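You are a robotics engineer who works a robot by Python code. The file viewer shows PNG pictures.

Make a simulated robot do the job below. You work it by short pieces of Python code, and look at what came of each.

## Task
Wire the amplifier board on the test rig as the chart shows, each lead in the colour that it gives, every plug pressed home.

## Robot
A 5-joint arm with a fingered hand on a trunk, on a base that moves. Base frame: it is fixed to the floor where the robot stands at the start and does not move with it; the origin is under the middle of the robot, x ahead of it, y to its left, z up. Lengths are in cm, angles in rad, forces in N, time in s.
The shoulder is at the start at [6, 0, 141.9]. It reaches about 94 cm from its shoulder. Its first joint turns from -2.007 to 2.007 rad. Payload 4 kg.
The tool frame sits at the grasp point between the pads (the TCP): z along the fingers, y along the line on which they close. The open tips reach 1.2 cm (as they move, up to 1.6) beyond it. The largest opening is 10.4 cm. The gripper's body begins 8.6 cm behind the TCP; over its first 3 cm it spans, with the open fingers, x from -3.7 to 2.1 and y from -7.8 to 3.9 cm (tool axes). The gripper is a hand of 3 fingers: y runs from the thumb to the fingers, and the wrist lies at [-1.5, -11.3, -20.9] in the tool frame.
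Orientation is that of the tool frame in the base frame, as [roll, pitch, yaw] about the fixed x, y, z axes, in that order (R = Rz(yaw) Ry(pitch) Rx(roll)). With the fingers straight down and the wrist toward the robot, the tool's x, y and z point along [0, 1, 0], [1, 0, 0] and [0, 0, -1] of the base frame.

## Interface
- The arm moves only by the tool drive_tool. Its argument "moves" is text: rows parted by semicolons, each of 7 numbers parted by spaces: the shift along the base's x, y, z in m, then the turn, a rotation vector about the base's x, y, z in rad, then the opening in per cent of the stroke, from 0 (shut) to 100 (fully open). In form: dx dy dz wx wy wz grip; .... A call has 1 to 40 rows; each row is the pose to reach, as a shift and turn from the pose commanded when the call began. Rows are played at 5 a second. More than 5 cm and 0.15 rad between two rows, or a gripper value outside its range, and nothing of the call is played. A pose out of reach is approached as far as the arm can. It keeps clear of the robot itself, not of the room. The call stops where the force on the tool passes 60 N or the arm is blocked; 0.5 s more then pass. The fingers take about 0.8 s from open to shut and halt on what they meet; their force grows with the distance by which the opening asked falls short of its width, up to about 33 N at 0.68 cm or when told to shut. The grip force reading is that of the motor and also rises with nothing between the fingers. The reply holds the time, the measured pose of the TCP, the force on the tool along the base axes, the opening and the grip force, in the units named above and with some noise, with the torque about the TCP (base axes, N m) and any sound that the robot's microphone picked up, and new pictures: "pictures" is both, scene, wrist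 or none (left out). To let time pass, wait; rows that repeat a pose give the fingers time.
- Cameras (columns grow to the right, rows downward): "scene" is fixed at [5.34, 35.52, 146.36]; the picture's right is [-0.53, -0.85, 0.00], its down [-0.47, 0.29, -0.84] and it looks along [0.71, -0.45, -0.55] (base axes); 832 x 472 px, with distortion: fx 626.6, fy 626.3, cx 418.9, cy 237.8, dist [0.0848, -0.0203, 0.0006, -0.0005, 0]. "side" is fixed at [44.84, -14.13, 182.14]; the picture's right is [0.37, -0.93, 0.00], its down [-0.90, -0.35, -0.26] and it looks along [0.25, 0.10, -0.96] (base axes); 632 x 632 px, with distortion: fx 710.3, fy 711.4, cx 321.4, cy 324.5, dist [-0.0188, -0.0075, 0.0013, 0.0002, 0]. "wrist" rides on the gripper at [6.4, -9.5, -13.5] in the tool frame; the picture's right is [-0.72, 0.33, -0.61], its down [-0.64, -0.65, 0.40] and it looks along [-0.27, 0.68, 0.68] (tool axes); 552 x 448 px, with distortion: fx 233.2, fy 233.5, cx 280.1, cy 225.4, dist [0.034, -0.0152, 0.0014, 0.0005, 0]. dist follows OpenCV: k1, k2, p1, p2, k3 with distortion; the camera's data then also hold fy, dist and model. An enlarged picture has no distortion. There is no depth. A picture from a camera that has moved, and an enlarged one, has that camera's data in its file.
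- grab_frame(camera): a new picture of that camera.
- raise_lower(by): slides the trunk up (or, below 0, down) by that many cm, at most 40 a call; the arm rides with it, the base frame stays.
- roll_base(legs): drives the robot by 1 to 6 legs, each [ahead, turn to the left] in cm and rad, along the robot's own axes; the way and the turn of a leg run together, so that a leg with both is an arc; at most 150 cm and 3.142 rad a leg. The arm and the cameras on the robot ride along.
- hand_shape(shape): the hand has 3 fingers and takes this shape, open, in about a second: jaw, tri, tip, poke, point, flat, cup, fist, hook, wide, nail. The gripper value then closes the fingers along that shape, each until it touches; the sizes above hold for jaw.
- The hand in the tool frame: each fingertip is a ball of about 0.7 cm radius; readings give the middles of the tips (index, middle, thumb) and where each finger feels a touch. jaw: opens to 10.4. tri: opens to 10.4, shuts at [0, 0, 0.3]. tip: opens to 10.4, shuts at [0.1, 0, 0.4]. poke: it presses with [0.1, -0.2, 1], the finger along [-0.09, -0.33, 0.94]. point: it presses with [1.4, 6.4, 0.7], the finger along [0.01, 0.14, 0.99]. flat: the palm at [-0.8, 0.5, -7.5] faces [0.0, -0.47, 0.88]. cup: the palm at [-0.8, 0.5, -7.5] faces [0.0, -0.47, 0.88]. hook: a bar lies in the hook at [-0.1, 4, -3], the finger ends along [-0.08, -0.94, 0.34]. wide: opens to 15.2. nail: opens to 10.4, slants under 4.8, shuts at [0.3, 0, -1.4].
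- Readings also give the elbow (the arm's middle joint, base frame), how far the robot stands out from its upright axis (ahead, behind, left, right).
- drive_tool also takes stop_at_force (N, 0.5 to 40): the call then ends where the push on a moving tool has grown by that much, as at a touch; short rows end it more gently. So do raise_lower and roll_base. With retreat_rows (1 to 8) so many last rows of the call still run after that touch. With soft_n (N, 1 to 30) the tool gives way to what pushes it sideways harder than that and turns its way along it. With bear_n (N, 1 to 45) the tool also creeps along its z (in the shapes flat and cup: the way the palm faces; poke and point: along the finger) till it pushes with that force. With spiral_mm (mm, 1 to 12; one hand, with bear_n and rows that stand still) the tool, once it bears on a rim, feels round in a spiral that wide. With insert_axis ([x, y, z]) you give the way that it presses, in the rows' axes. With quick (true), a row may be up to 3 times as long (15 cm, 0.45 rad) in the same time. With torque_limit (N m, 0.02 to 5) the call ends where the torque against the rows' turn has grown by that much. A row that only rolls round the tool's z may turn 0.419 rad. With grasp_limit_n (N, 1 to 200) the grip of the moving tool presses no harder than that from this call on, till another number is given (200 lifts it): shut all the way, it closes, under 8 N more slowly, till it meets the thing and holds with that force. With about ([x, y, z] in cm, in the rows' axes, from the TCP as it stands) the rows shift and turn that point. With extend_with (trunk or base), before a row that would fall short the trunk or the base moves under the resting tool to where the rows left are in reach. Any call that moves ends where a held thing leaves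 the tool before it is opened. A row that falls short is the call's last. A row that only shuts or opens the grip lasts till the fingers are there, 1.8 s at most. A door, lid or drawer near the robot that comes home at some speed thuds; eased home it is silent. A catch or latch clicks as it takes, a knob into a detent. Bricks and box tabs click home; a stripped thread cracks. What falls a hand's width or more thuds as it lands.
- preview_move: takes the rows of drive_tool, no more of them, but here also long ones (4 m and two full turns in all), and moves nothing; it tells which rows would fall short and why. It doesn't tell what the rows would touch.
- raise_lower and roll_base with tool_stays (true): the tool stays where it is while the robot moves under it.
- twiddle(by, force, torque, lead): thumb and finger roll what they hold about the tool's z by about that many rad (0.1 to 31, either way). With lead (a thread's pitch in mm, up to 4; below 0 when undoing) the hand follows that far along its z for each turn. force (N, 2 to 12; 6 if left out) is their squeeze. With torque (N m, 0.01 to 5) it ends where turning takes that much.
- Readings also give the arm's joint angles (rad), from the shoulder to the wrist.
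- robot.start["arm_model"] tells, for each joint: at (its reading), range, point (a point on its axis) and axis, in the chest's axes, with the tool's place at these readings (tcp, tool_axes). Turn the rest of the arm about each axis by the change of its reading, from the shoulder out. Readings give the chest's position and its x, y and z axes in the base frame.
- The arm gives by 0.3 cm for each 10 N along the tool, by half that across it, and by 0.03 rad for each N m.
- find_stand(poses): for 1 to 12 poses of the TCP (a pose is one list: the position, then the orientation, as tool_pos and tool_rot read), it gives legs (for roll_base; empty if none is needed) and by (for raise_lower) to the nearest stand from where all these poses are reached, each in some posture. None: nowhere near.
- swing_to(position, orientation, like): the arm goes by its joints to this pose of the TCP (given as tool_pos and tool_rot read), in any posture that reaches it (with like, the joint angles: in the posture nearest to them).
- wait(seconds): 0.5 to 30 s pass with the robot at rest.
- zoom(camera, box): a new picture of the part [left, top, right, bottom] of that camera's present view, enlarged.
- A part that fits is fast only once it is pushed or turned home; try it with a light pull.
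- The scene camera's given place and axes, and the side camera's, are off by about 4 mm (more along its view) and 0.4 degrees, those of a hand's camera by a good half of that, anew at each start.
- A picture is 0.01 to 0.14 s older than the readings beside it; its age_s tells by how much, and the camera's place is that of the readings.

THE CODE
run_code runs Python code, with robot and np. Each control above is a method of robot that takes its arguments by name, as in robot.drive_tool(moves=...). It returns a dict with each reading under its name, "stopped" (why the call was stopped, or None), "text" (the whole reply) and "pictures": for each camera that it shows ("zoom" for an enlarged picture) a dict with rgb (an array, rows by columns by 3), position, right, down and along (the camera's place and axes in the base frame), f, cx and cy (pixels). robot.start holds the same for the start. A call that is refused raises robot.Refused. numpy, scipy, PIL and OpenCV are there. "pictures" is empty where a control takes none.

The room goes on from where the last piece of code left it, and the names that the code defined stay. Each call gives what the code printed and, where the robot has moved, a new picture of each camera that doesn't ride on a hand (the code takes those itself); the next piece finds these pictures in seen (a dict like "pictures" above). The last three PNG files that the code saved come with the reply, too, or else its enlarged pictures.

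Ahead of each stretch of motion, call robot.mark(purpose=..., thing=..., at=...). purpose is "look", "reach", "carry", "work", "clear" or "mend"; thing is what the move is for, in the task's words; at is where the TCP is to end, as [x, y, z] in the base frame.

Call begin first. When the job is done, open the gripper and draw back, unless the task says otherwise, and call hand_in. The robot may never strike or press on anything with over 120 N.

Request:
begin()

```text
The code runs in /workdir/runs/start0.
t: 0.0
tool_pos: [30.86, -14.05, 95.58]
tool_rot: [2.648, -0.038, 0.979]
force: [0.9, -0.3, -0.2]
torque: [-0.02, -0.01, -0.01]
width: 10.35
gripper_force: 0.0
shape: jaw
fingertips: [[0.53, 5.86, 0.27], [-1.08, 5.89, 0.35], [0.07, -5.83, 0.21]]
joint angles: [0.574, 1.686, 0.0, 2.328, 0.0, -2.011, 0.042]
elbow: [34.04, -18.16, 134.32]
trunk travel left (down, up): [-93.2, 5.8]
robot x, y, heading: [-0.1, 0.36, 0.0]
stands out: [42.4, 28.6, 32.6, 32.6]
chest position: [-0.02, -0.11, 141.84]
chest axes: [[1.0, 0.0, 0.0], [0.0, 1.0, 0.0], [0.0, 0.0, 1.0]]
at 0 s; pictures: scene, side
```

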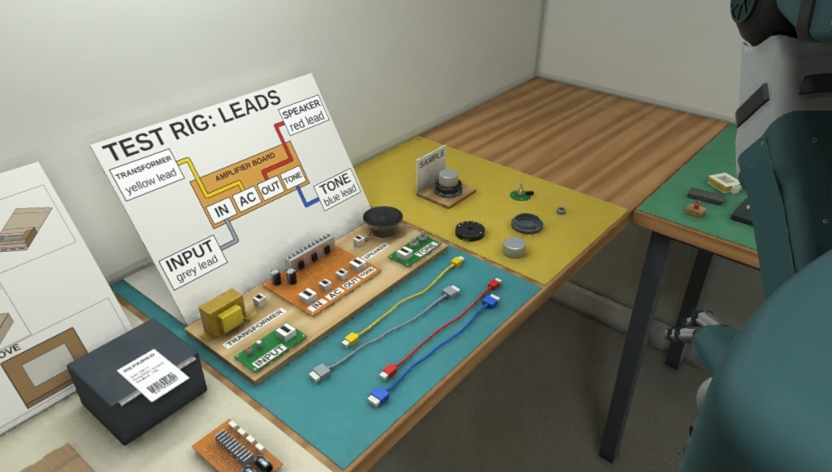

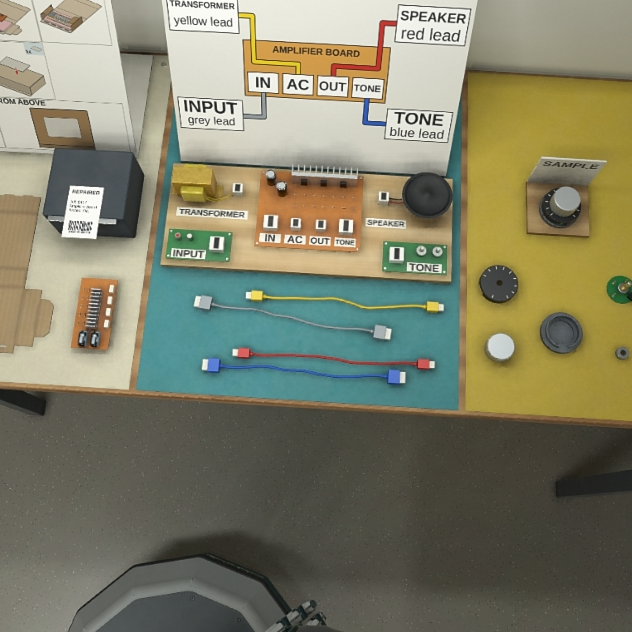

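```python
import pickle, cv2
from PIL import Image
print(robot.start.keys())
for k,v in robot.start.items():
    if k!='pictures': print(k, v)
for c,p in robot.start['pictures'].items():
    print(c, {k:(v if k!='rgb' else v.shape) for k,v in p.items()})
z1=robot.zoom(camera='side', box=[150,150,310,310])
z2=robot.zoom(camera='side', box=[310,150,470,310])
z3=robot.zoom(camera='side', box=[180,270,460,400])
print(z1['text'])
print({k:(v if k!='rgb' else v.shape) for k,v in z1['pictures']['zoom'].items()})
```

```text
dict_keys(['stopped', 'text', 't', 'tool_pos', 'tool_rot', 'force', 'torque', 'width', 'gripper_force', 'shape', 'fingertips', 'joint angles', 'elbow', 'trunk travel left (down, up)', 'robot x, y, heading', 'stands out', 'chest position', 'chest axes', 'pictures', 'arm_model'])
stopped None
text t: 0.0
tool_pos: [30.86, -14.05, 95.58]
tool_rot: [2.648, -0.038, 0.979]
force: [0.9, -0.3, -0.2]
torque: [-0.02, -0.01, -0.01]
width: 10.35
gripper_force: 0.0
shape: jaw
fingertips: [[0.53, 5.86, 0.27], [-1.08, 5.89, 0.35], [0.07, -5.83, 0.21]]
joint angles: [0.574, 1.686, 0.0, 2.328, 0.0, -2.011, 0.042]
elbow: [34.04, -18.16, 134.32]
trunk travel left (down, up): [-93.2, 5.8]
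robot x, y, heading: [-0.1, 0.36, 0.0]
stands out: [42.4, 28.6, 32.6, 32.6]
chest position: [-0.02, -0.11, 141.84]
chest axes: [[1.0, 0.0, 0.0], [0.0, 1.0, 0.0], [0.0, 0.0, 1.0]]
t 0.0
tool_pos [30.86, -14.05, 95.58]
tool_rot [2.648, -0.038, 0.979]
force [0.9, -0.3, -0.2]
torque [-0.02, -0.01, -0.01]
width 10.35
gripper_force 0.0
shape jaw
fingertips [[0.53, 5.86, 0.27], [-1.08, 5.89, 0.35], [0.07, -5.83, 0.21]]
joint angles [0.574, 1.686, 0.0, 2.328, 0.0, -2.011, 0.042]
elbow [34.04, -18.16, 134.32]
trunk travel left (down, up) [-93.2, 5.8]
robot x, y, heading [-0.1, 0.36, 0.0]
stands out [42.4, 28.6, 32.6, 32.6]
chest position [-0.02, -0.11, 141.84]
chest axes [[1.0, 0.0, 0.0], [0.0, 1.0, 0.0], [0.0, 0.0, 1.0]]
arm_model {'at': [0.57369, 1.68512, 0.0, 2.32809, 0.0, -2.0101, 0.04276], 'range': [[-1.95477, 1.95477], [-0.31416, 2.70526], [0.0, 0.0], [0.03491, 2.56563], [0.0, 0.0], [-2.00713, 2.00713], [-3.00197, 3.00197]], 'point': [[6.0, 0.0, -9.99], [6.0, 0.0, 0.01], [14.49, -5.49, -1.16], [33.96, -18.07, -7.58], [28.68, -14.66, -17.74], [13.18, -4.64, -33.26], [18.52, -8.09, -36.2]], 'axis': [[0.0, 0.0, -1.0], [0.5427, 0.8399, 0.0], [0.0, 0.0, 0.0], [0.5427, 0.8399, 0.0], [0.0, 0.0, 0.0], [0.5427, 0.8399, 0.0], [0.7626, -0.4928, -0.4191]], 'slides': [False, False, False, False, False, False, False], 'tcp': [30.81, -14.06, -46.27], 'tool_axes': [[0.5573, 0.8294, 0.0388], [0.7213, -0.5067, 0.4723], [0.4114, -0.2352, -0.8806]]}
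scene {'position': array([  5.34,  35.52, 146.36]), 'right': array([-0.5334, -0.8459,  0.    ]), 'down': array([-0.465 ,  0.2932, -0.8354]), 'along': array([ 0.7066, -0.4456, -0.5497]), 'f': 626.6, 'cx': 418.9, 'cy': 237.8, 'fy': 626.3, 'dist': array([ 0.0848, -0.0203,  0.0006, -0.0005,  0.    ]), 'model': 'radial', 'age_s': 0.071, 'rgb': (472, 832, 3)}
wrist {'position': array([ 21.98,  -0.86, 103.22]), 'right': array([-0.4174, -0.6182,  0.666 ]), 'down': array([-0.662 , -0.2952, -0.6889]), 'along': array([ 0.6225, -0.7284, -0.2861]), 'f': 233.2, 'cx': 280.1, 'cy': 225.4, 'fy': 233.5, 'dist': array([ 0.034 , -0.0152,  0.0014,  0.0005,  0.    ]), 'model': 'radial', 'age_s': 0.028, 'rgb': (448, 552, 3)}
side {'position': array([ 44.84, -14.13, 182.14]), 'right': array([ 0.3668, -0.9303,  0.    ]), 'down': array([-0.8974, -0.3538, -0.2635]), 'along': array([ 0.2451,  0.0967, -0.9647]), 'f': 710.3, 'cx': 321.4, 'cy': 324.5, 'fy': 711.4, 'dist': array([-0.0188, -0.0075,  0.0013,  0.0002,  0.    ]), 'model': 'radial', 'age_s': 0.099, 'rgb': (632, 632, 3)}
3.94 times; it has an f, cx and cy of its own
{'position': array([ 44.84, -14.13, 182.14]), 'right': array([ 0.3668, -0.9303,  0.    ]), 'down': array([-0.8974, -0.3538, -0.2635]), 'along': array([ 0.2451,  0.0967, -0.9647]), 'f': 2795.5, 'cx': 676.7, 'cy': 688.6, 'age_s': 0.099, 'rgb': (632, 632, 3)}
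at 0 s; pictures: 002_zoom.png, 003_zoom.png, 004_zoom.png
```

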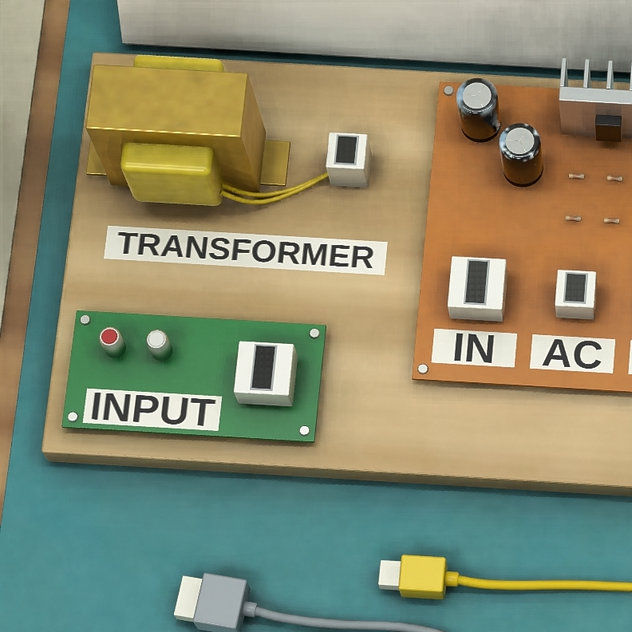

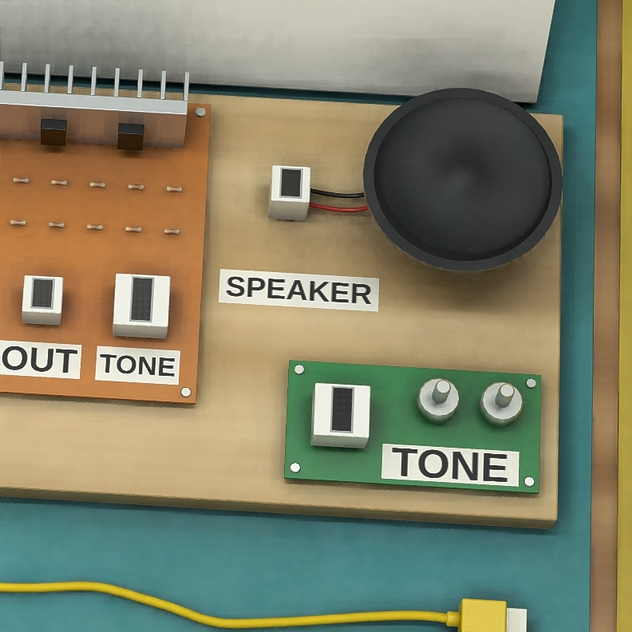

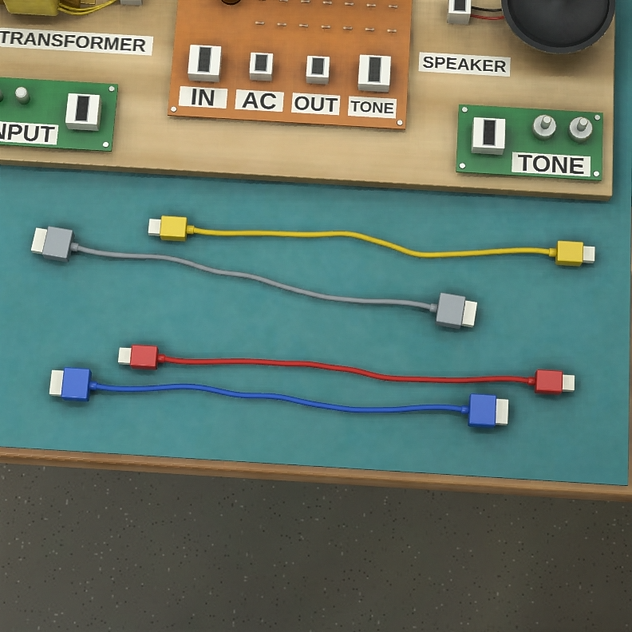

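```python
Z={}
def zoom(cam,box,name=None):
    z=robot.zoom(camera=cam, box=[int(round(b)) for b in box])['pictures']['zoom']
    if name: Z[name]=z
    return z
z=zoom('scene',[280,310,420,420],'sc_leftplugs')
z=zoom('scene',[410,235,550,325],'sc_rightplugs')
z=zoom('scene',[245,245,385,345],'sc_sockets')
for k,v in Z.items(): print(k, v['rgb'].shape, v['f'],v['cx'],v['cy'])
```

```text
sc_leftplugs (474, 832, 3) 2719.1 713.2 -311.7
sc_rightplugs (474, 832, 3) 3300.7 95.1 14.7
sc_sockets (474, 832, 3) 2974.6 906.2 -33.9
at 0 s; pictures: 005_zoom.png, 006_zoom.png, 007_zoom.png
```

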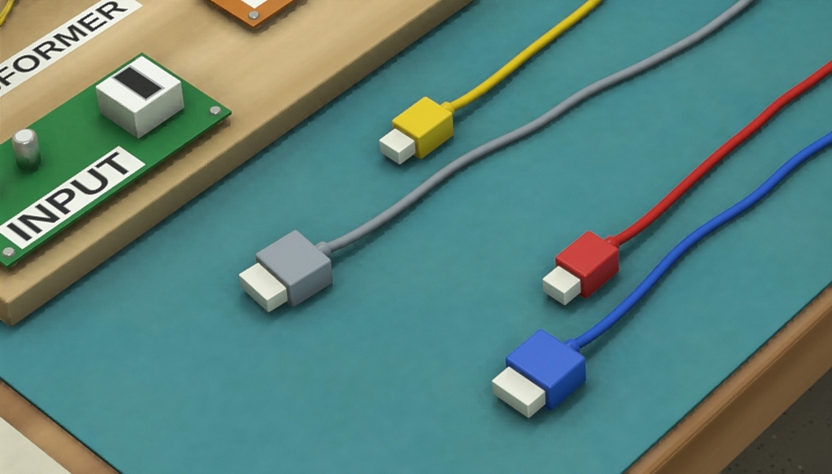

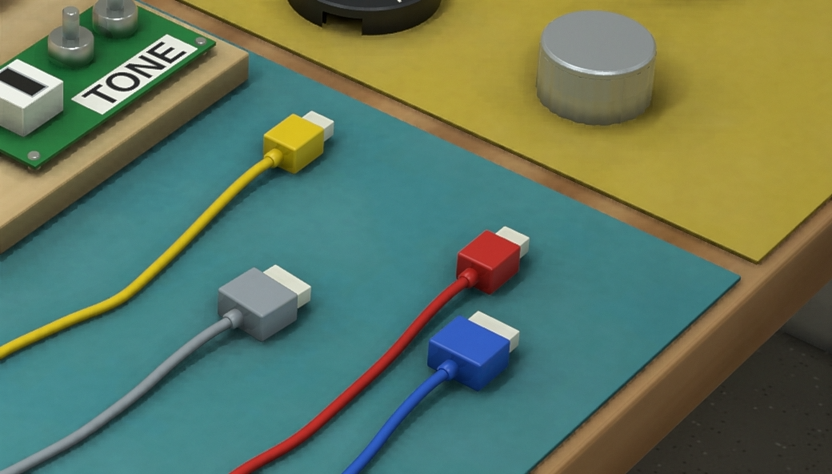

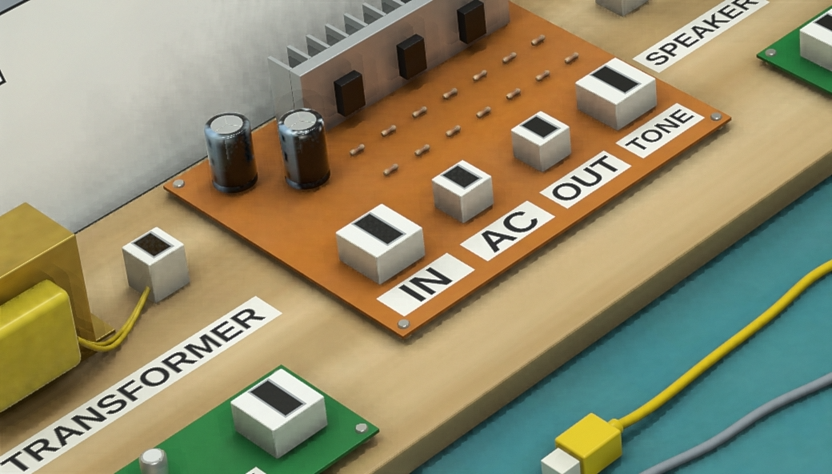

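```python
def ray(p,u,v):
    if 'dist' in p and p['dist'] is not None:
        K=np.array([[p['f'],0,p['cx']],[0,p.get('fy',p['f']),p['cy']],[0,0,1]])
        xy=cv2.undistortPoints(np.array([[[u,v]]],float),K,np.array(p['dist'],float))[0,0]
    else:
        xy=[(u-p['cx'])/p['f'],(v-p['cy'])/p.get('fy',p['f'])]
    d=np.array(p['right'])*xy[0]+np.array(p['down'])*xy[1]+np.array(p['along'])
    return np.array(p['position'],float), d/np.linalg.norm(d)
def proj(p,X):
    X=np.atleast_2d(np.array(X,float))-np.array(p['position'])
    c=np.stack([X@p['right'],X@p['down'],X@p['along']],1)
    x=c[:,0]/c[:,2]; y=c[:,1]/c[:,2]
    if 'dist' in p and p['dist'] is not None:
        k1,k2,p1,p2,k3=p['dist']; r2=x*x+y*y; g=1+k1*r2+k2*r2**2+k3*r2**3
        x,y=x*g+2*p1*x*y+p2*(r2+2*x*x), y*g+p1*(r2+2*y*y)+2*p2*x*y
    return np.stack([p['f']*x+p['cx'],p.get('fy',p['f'])*y+p['cy']],1)
def tri(rays):
    A=np.zeros((3,3));b=np.zeros(3)
    for o,d in rays:
        M=np.eye(3)-np.outer(d,d);A+=M;b+=M@o
    X=np.linalg.solve(A,b)
    return X,[float(np.linalg.norm(np.cross(X-o,d))) for o,d in rays]
def onz(p,u,v,z):
    o,d=ray(p,u,v); return o+d*(z-o[2])/d[2]
np.set_printoptions(precision=3,suppress=True,linewidth=160)
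S0=robot.start['pictures']
pairs={'IN':((271,221),(308,294)),'AC':((296,223),(326,282)),'OUT':((321,224),(342,271)),'TONEa':((346,226),(358,261)),
'INPUT':((217,243),(286,329)),'TONE':((397,254),(405,251)),'TR':((238,188),(260,297)),'SP':((384,196),(359,238)),
'yL':((256,295),(351,339)),'yR':((432,306),(457,261)),'gL':((206,302),(322,371)),'gR':((380,331),(450,291)),'rL':((243,352),(390,370)),'rR':((424,364),(494,283)),'bL':((213,365),(380,395)),'bR':((394,377),(490,300))}
P0={}
for k,(a,b) in pairs.items():
    X,e=tri([ray(S0['side'],*a),ray(S0['scene'],*b)]);P0[k]=X;print(k,X,np.round(e,2))
z=zoom('side',[255,170,360,275],'sd_amp')
z=zoom('scene',[275,240,385,320],'sc_amp')
Image.fromarray(S0['wrist']['rgb']).save('w0.png')
Image.fromarray(Z['sd_amp']['rgb']).resize((1264,1264),Image.LANCZOS).save('a.png')
Image.fromarray(Z['sc_amp']['rgb']).resize((1664,int(Z['sc_amp']['rgb'].shape[0]*2)),Image.LANCZOS).save('b.png')
```

```text
IN [81.884  8.483 83.595] [0.23 0.23]
AC [82.861  4.839 83.872] [0.21 0.21]
OUT [84.063  1.315 83.954] [0.19 0.19]
TONEa [85.118 -2.262 84.006] [0.17 0.17]
INPUT [75.705 14.614 83.729] [0.15 0.15]
TONE [ 83.827 -10.846  83.691] [0.21 0.21]
TR [85.007 15.208 83.763] [0.19 0.19]
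SP [91.837 -5.881 83.748] [0.25 0.25]
yL [70.931  6.511 81.452] [0.21 0.21]
yR [ 78.737 -18.426  81.742] [0.31 0.31]
gL [67.213 12.982 81.467] [0.21 0.21]
gR [ 72.398 -12.582  81.643] [0.27 0.27]
rL [62.181  4.833 81.543] [0.27 0.27]
rR [ 70.163 -20.149  81.648] [0.2 0.2]
bL [58.898  8.201 81.432] [0.18 0.18]
bR [ 66.793 -16.737  81.737] [0.16 0.16]
at 0 s; pictures: w0.png, a.png, b.png
```

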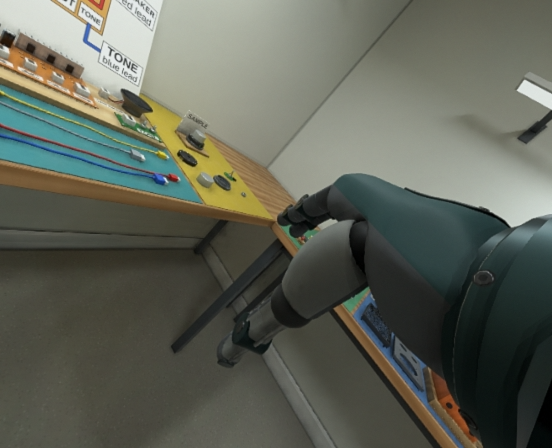

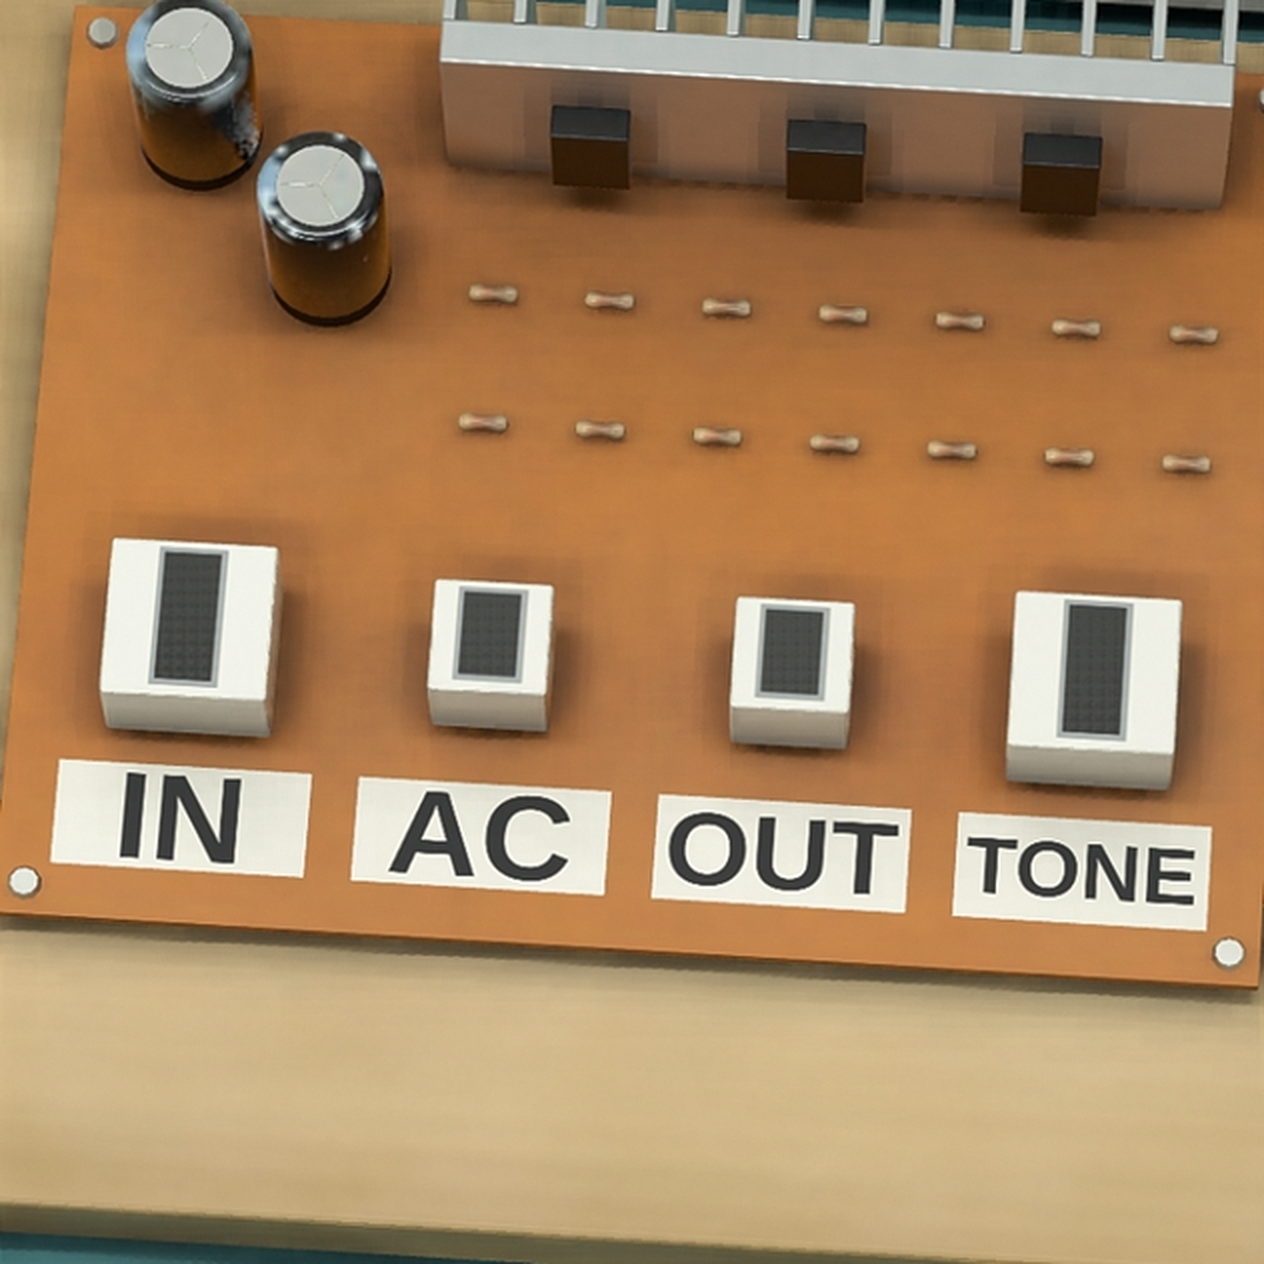

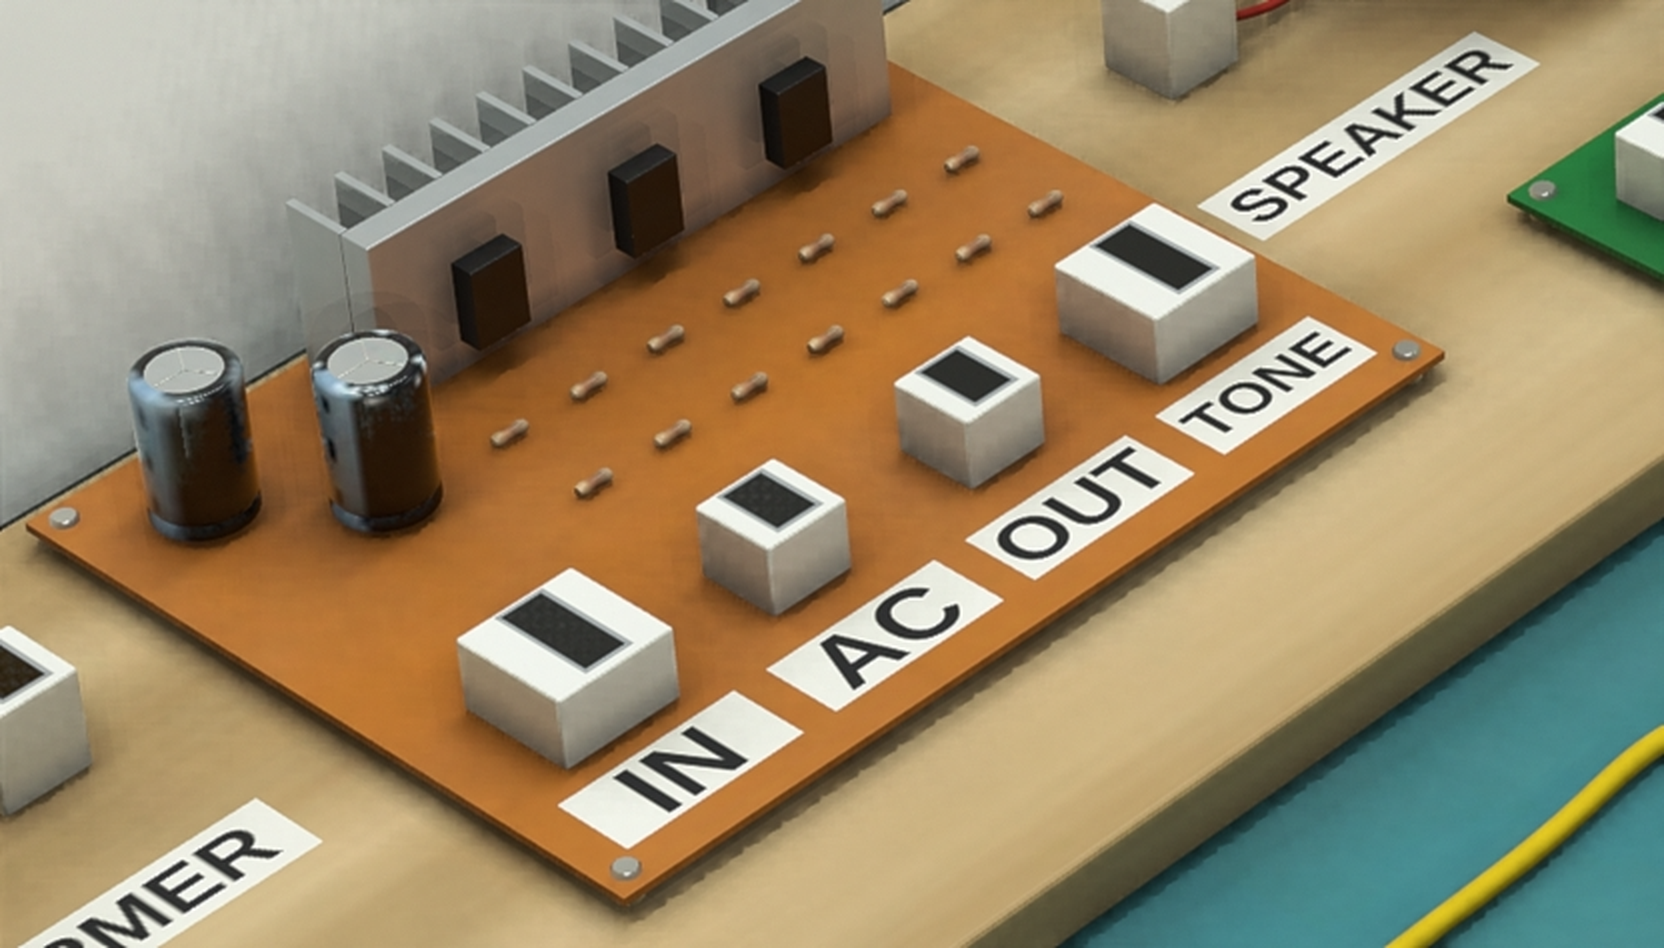

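```python
Image.fromarray(S0['scene']['rgb']).resize((1664,944),Image.LANCZOS).save('a.png')
im=S0['side']['rgb'].astype(float); im=(255*(im/255)**0.7).astype(np.uint8)
Image.fromarray(im).resize((1264,1264),Image.LANCZOS).save('b.png')
im=S0['wrist']['rgb'].astype(float); im=(255*(im/255)**0.7).astype(np.uint8)
Image.fromarray(im).resize((1656,1344),Image.LANCZOS).save('c.png')
```

```text
at 0 s; pictures: a.png, b.png, c.png
```

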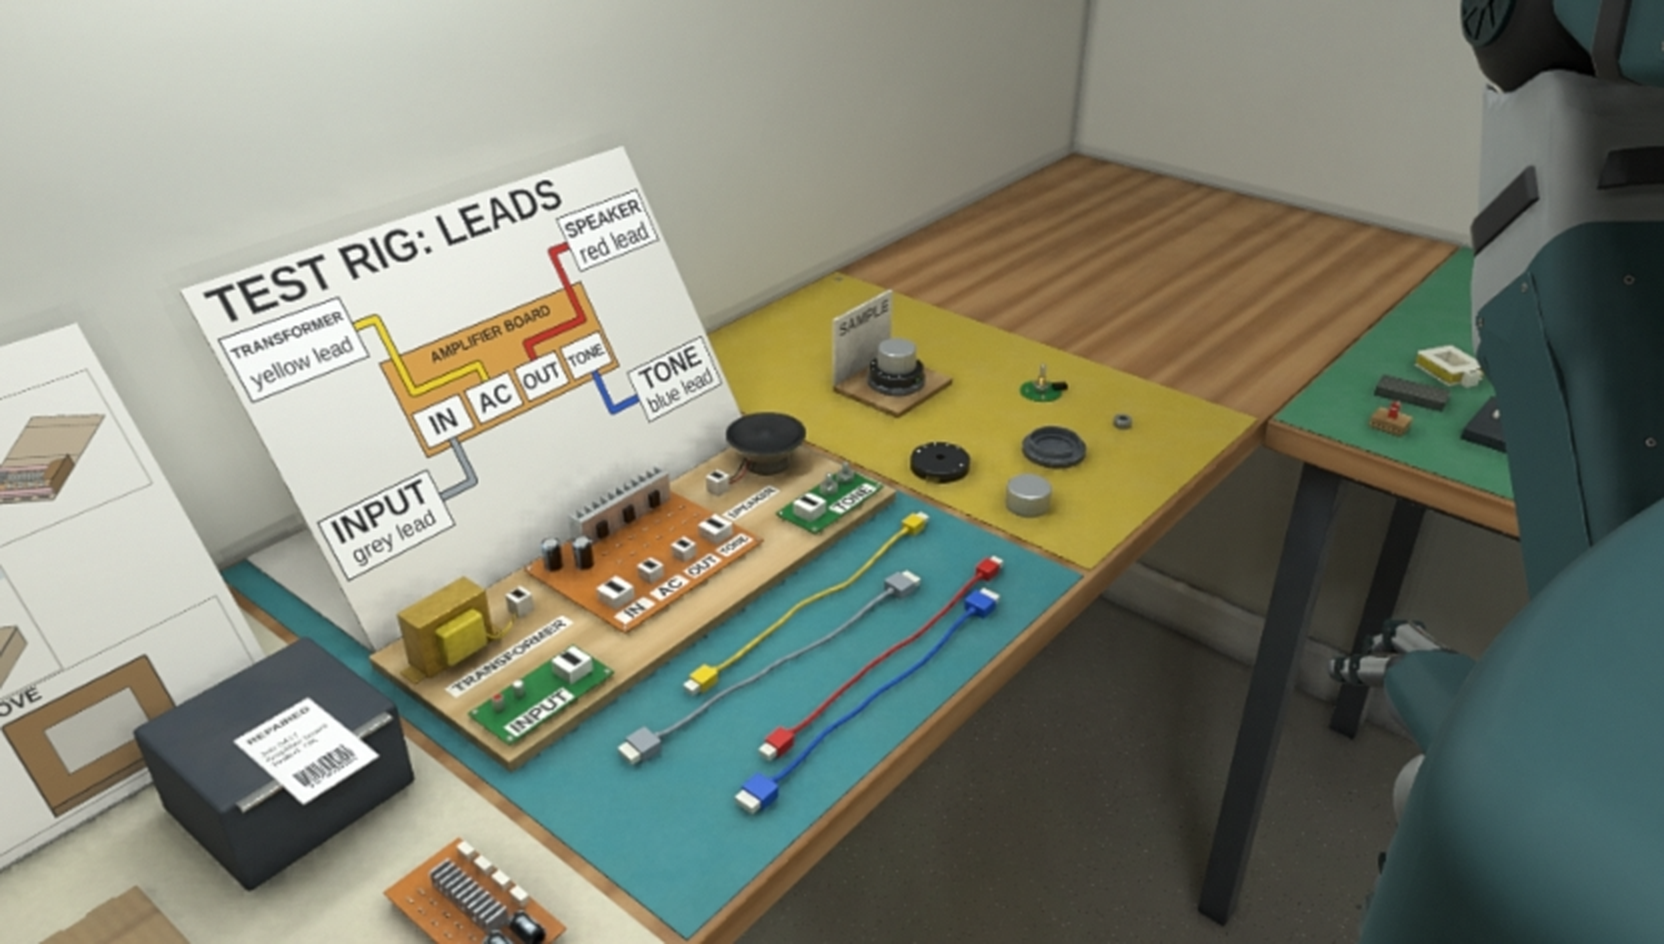

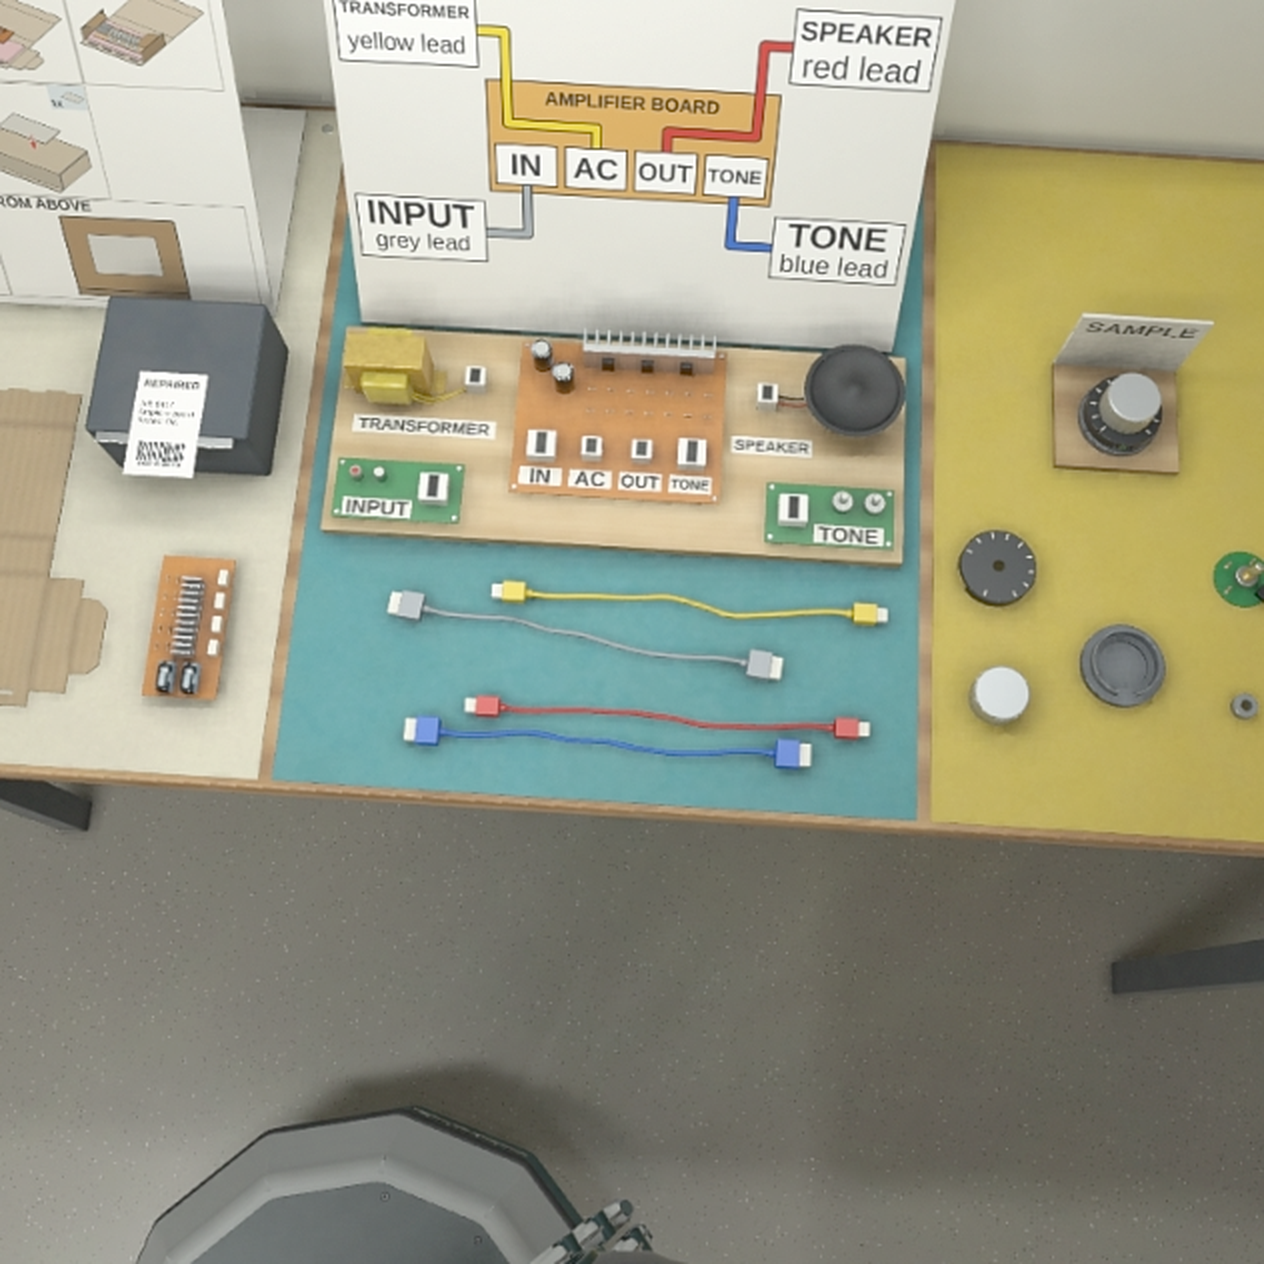

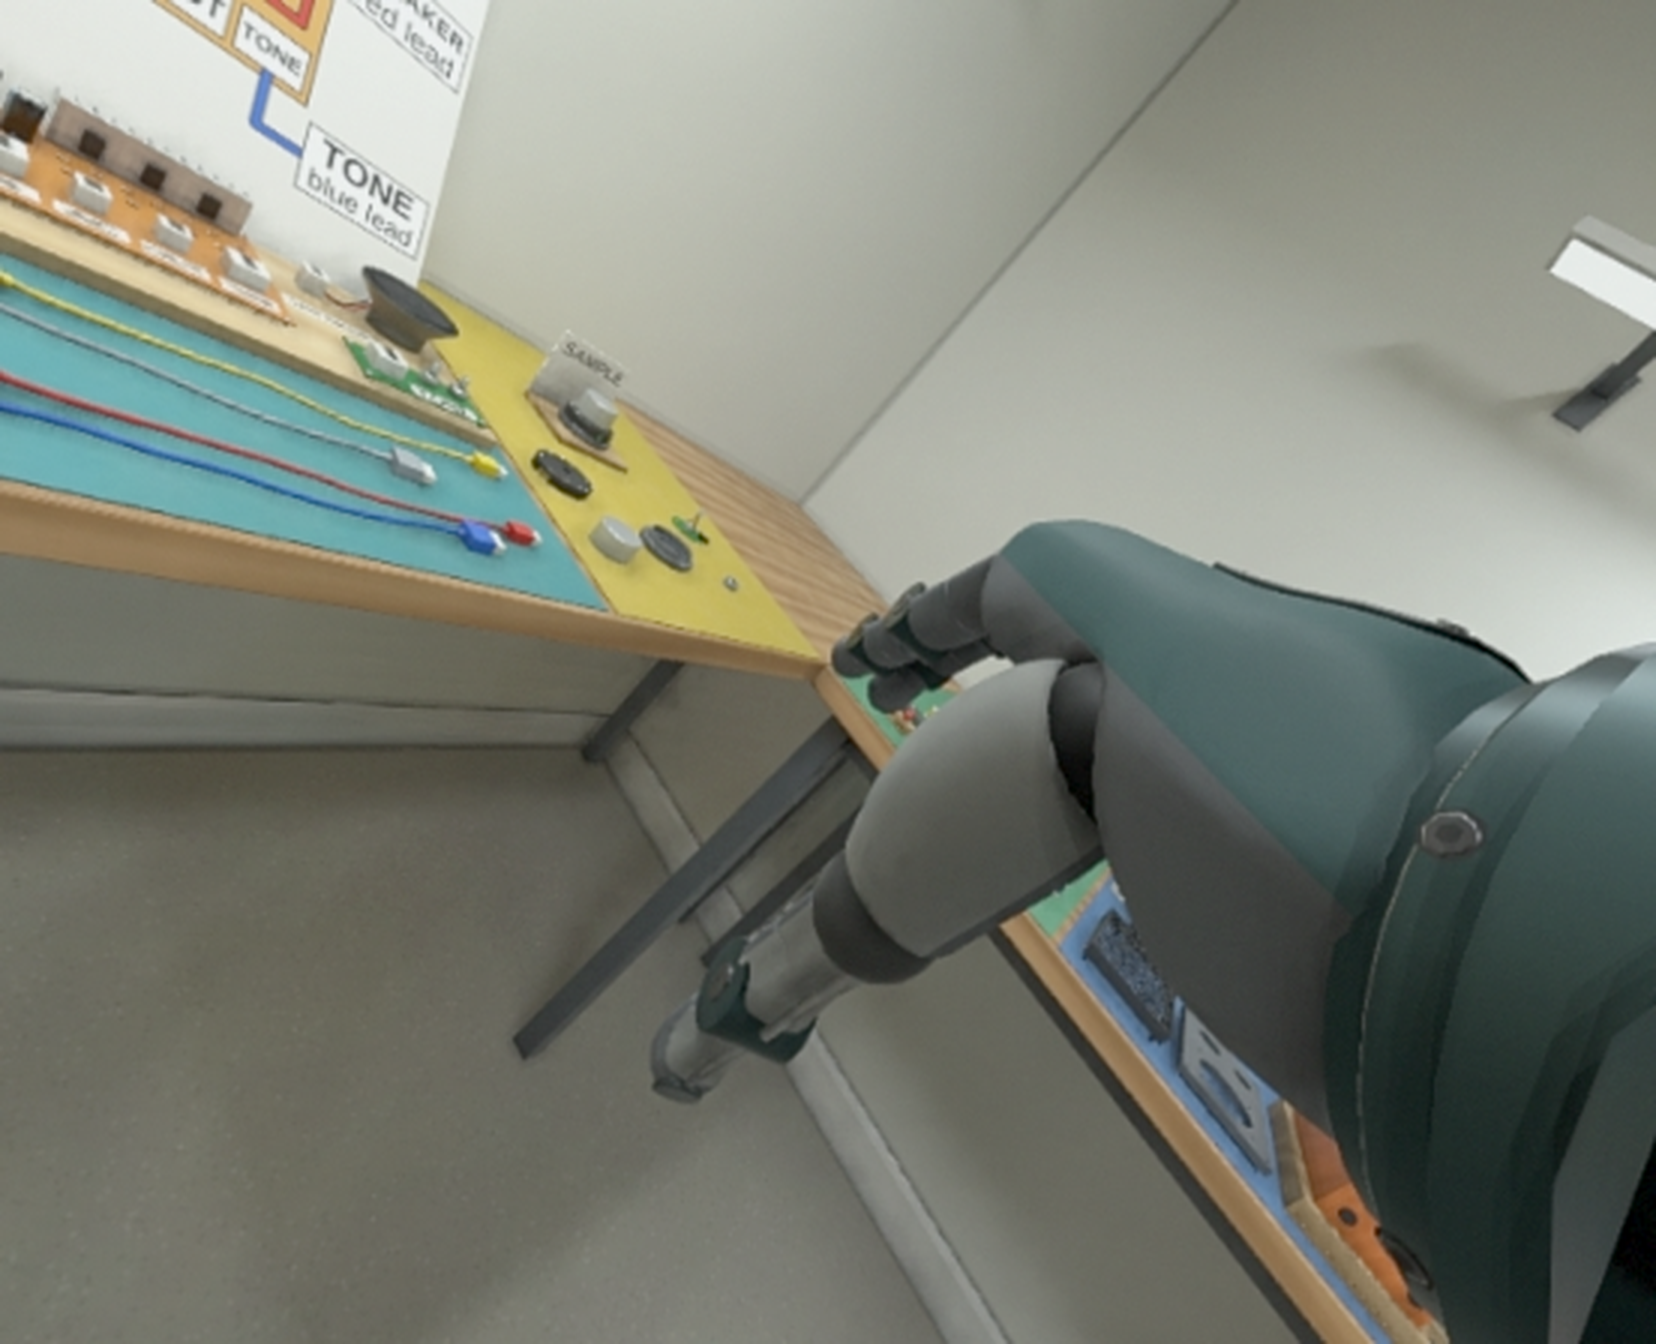

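```python
sdA={'IN':[(113,538),(278,547),(269,700),(100,691)],'AC':[(436,579),(553,585),(546,694),(428,688)],'OUT':[(737,597),(854,603),(849,712),(730,706)],'TONEa':[(1016,591),(1182,600),(1174,754),(1007,744)],'scr':[(24,881),(1228,952),(101,31)],'cap':[(189,47),(320,185)]}
scA={'IN':[(458,644),(571,568),(672,623),(558,702)],'AC':[(696,512),(773,459),(846,497),(770,549)],'OUT':[(895,384),(968,336),(1041,372),(968,421)],'TONEa':[(1056,268),(1154,203),(1256,252),(1155,319)],'scr':[(625,866),(1406,349),(64,516)],'cap':[(183,370),(364,361)]}
def dn(uv,s): return ((uv[0]+.5)/s-.5,(uv[1]+.5)/s-.5)
PT={}
for k in sdA:
    PT[k]=[]
    for a,b in zip(sdA[k],scA[k]):
        X,e=tri([ray(Z['sd_amp'],*dn(a,2)),ray(Z['sc_amp'],*dn(b,2))]);PT[k].append(X);print(k,X,round(e[0],3))
v=PT['scr'][0]-PT['scr'][1]; th=np.arctan2(-v[0],v[1]); print('rig heading',np.degrees(th))
Dv=np.array([np.cos(th),np.sin(th),0]);Lv=np.array([-np.sin(th),np.cos(th),0]);Zv=np.array([0,0,1.])
RT=np.stack([Dv,Lv,Zv])
def T(X): return np.array(X)@RT.T
for k in P0: print(k,T(P0[k]))
sd=S0['side'];sc=S0['scene'];wr=S0['wrist']
zt=80.3
print('edge', [T(onz(sd,*dn(p,2),zt)) for p in [(0,765),(600,800),(1263,845)]])
print('corner', T(onz(sc,*dn((1268,420),2),zt)), T(onz(sc,*dn((1515,505),2),zt)))
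print('legs', T(onz(sd,*dn((90,828),2),0)),T(onz(sd,*dn((92,797),2),0)),T(onz(sd,*dn((1113,993),2),0)),T(onz(sd,*dn((1113,962),2),0)), T(onz(sc,*dn((1222,925),2),0)))
print('base', [T(onz(sd,*dn(p,2),25)) for p in [(410,1108),(270,1130),(530,1152),(160,1220)]])
for nm,a,b in [('chart TL',None,(181,290)),]: pass
print('chart bottom', T(onz(sc,*dn((372,650),2),zt)))
for a,b in [((358,195),(320,520)),((905,222),(702,337)),((797,10),(557,217)),((942,18),(637,190))]:
    X,e=tri([ray(sd,*dn(a,2)),ray(sc,*dn(b,2))]);print('chart',T(X),e)
for nm,a,b in [('box top FL',(88,427),(207,815)),('box top FR',(253,432),(398,703)),('box BR',(262,301),(308,638)),('speaker',(855,388),(765,435)),('transf FR',(418,368),(487,588)),('transf FL',(343,364),(415,630)),('knob',(1000,693),(1028,488)),('sink L',(584,345),(578,522)),('sample',(1083,315),(833,318))]:
    X,e=tri([ray(sd,*dn(a,2)),ray(sc,*dn(b,2))]);print(nm,T(X),np.round(e,2))
print('cams',T(sd['position']),T(sc['position']))
```

```text
IN [82.48   9.833 83.66 ] 0.19
IN [83.114  7.874 83.718] 0.171
IN [81.182  7.212 83.758] 0.138
IN [80.526  9.2   83.706] 0.163
AC [83.449  5.878 83.655] 0.188
AC [83.887  4.486 83.727] 0.177
AC [82.49   4.02  83.769] 0.169
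AC [82.028  5.407 83.741] 0.182
OUT [84.564  2.285 83.74 ] 0.188
OUT [85.02   0.903 83.758] 0.182
OUT [83.63   0.43  83.795] 0.172
OUT [83.159  1.825 83.788] 0.183
TONEa [85.906 -0.926 83.726] 0.204
TONEa [86.554 -2.88  83.749] 0.186
TONEa [84.572 -3.521 83.815] 0.178
TONEa [83.958 -1.547 83.759] 0.181
scr [78.239  9.369 82.565] 0.161
scr [82.825 -4.967 82.595] 0.195
scr [89.311 12.952 82.671] 0.17
cap [88.448 11.198 85.061] 0.16
cap [87.319  8.971 85.037] 0.147
rig heading 17.738743916223825
IN [ 80.576 -16.868  83.595]
AC [ 80.396 -20.637  83.872]
OUT [ 80.467 -24.36   83.954]
TONEa [ 80.382 -28.088  84.006]
INPUT [76.558 -9.146 83.729]
TONE [ 76.537 -35.871  83.691]
TR [ 85.599 -11.415  83.763]
SP [ 85.679 -33.582  83.748]
yL [ 69.542 -15.41   81.452]
yR [ 69.379 -41.54   81.742]
gL [67.973 -8.113 81.467]
gR [ 65.123 -34.042  81.643]
rL [ 60.698 -14.342  81.543]
rR [ 60.688 -40.568  81.648]
bL [ 58.597 -10.134  81.432]
bR [ 58.518 -36.292  81.737]
edge [array([54.382, 21.018, 80.3  ]), array([ 54.728, -22.901,  80.3  ]), array([ 54.608, -70.685,  80.3  ])]
corner [ 53.639 -80.816  80.3  ] [ 30.374 -80.558  80.3  ]
legs [59.617 45.78   0.   ] [63.621 46.194  0.   ] [ 47.609 -85.333   0.   ] [ 51.409 -85.405   0.   ] [ 47.511 -86.62    0.   ]
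base [array([29.643, -3.002, 25.   ]), array([26.437, 11.487, 25.   ]), array([ 26.116, -16.025,  25.   ]), array([16.811, 21.754, 25.   ])]
chart bottom [92.503 -2.201 80.3  ]
chart [96.086 -2.463 91.067] [0.10362263382459896, 0.1036226338245898]
chart [ 96.269 -42.494  90.985] [0.34723875590940456, 0.34723875590940495]
chart [103.34  -32.948 104.114] [0.14460926345815092, 0.14460926345814734]
chart [103.501 -42.476 103.89 ] [0.20379633899331906, 0.20379633899331653]
box top FL [78.297 15.911 87.617] [0.15 0.15]
box top FR [78.31   3.596 87.644] [0.23 0.23]
box BR [88.335  4.096 88.212] [0.39 0.39]
speaker [ 85.767 -39.919  85.174] [0.27 0.27]
transf FR [84.146 -7.725 87.455] [0.28 0.28]
transf FL [84.583 -1.925 86.845] [0.09 0.09]
knob [ 63.739 -51.216  82.854] [0.2 0.2]
sink L [ 87.97  -19.461  85.313] [0.18 0.18]
sample [ 90.486 -55.552  89.846] [0.14 0.14]
cams [ 38.403 -27.12  182.14 ] [ 15.908  32.204 146.36 ]
at 0 s; pictures: none, as the robot has not moved
```

```python
def zoom_at(cam,X,half=52,name=None,pic=None):
    p=pic or S0[cam]
    u,v=proj(p,X)[0]
    H,W=p['rgb'].shape[:2]
    hw=half; hh=half*H/W
    u=min(max(u,hw),W-hw); v=min(max(v,hh),H-hh)
    return zoom(cam,[u-hw,v-hh,u+hw,v+hh],name)
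def crop(z,X,r=110,s=3):
    u,v=np.round(proj(z,X)[0]).astype(int)
    im=Image.fromarray(z['rgb']).crop((u-r,v-r,u+r,v+r)).resize((2*r*s,2*r*s),Image.BICUBIC)
    return im,(u-r,v-r,s)
def sheet(ims,cols,fn):
    w,h=ims[0].size; rows=(len(ims)+cols-1)//cols
    S=Image.new('RGB',(w*cols,h*rows))
    for i,m in enumerate(ims): S.paste(m,((i%cols)*w,(i//cols)*h))
    S.save(fn)
for k in P0:
    zoom_at('side',P0[k],52,'sd_'+k); zoom_at('scene',P0[k],69,'sc_'+k)
print(Z['sd_yR']['f'],Z['sc_yR']['f'])
CR={}
ims=[]
for k in ['yR','gR']:
    for c in ['sd_','sc_']:
        im,CR[c+k]=crop(Z[c+k],P0[k],100,4); ims.append(im)
sheet(ims,2,'a.png')
ims=[]
for k in ['yL','gL']:
    for c in ['sd_','sc_']:
        im,CR[c+k]=crop(Z[c+k],P0[k],100,4); ims.append(im)
sheet(ims,2,'b.png')
ims=[]
for k in ['TR','INPUT']:
    for c in ['sd_','sc_']:
        im,CR[c+k]=crop(Z[c+k],P0[k],100,4); ims.append(im)
sheet(ims,2,'c.png')
```

```text
4308.1 3756.0
at 0 s; pictures: a.png, b.png, c.png
```

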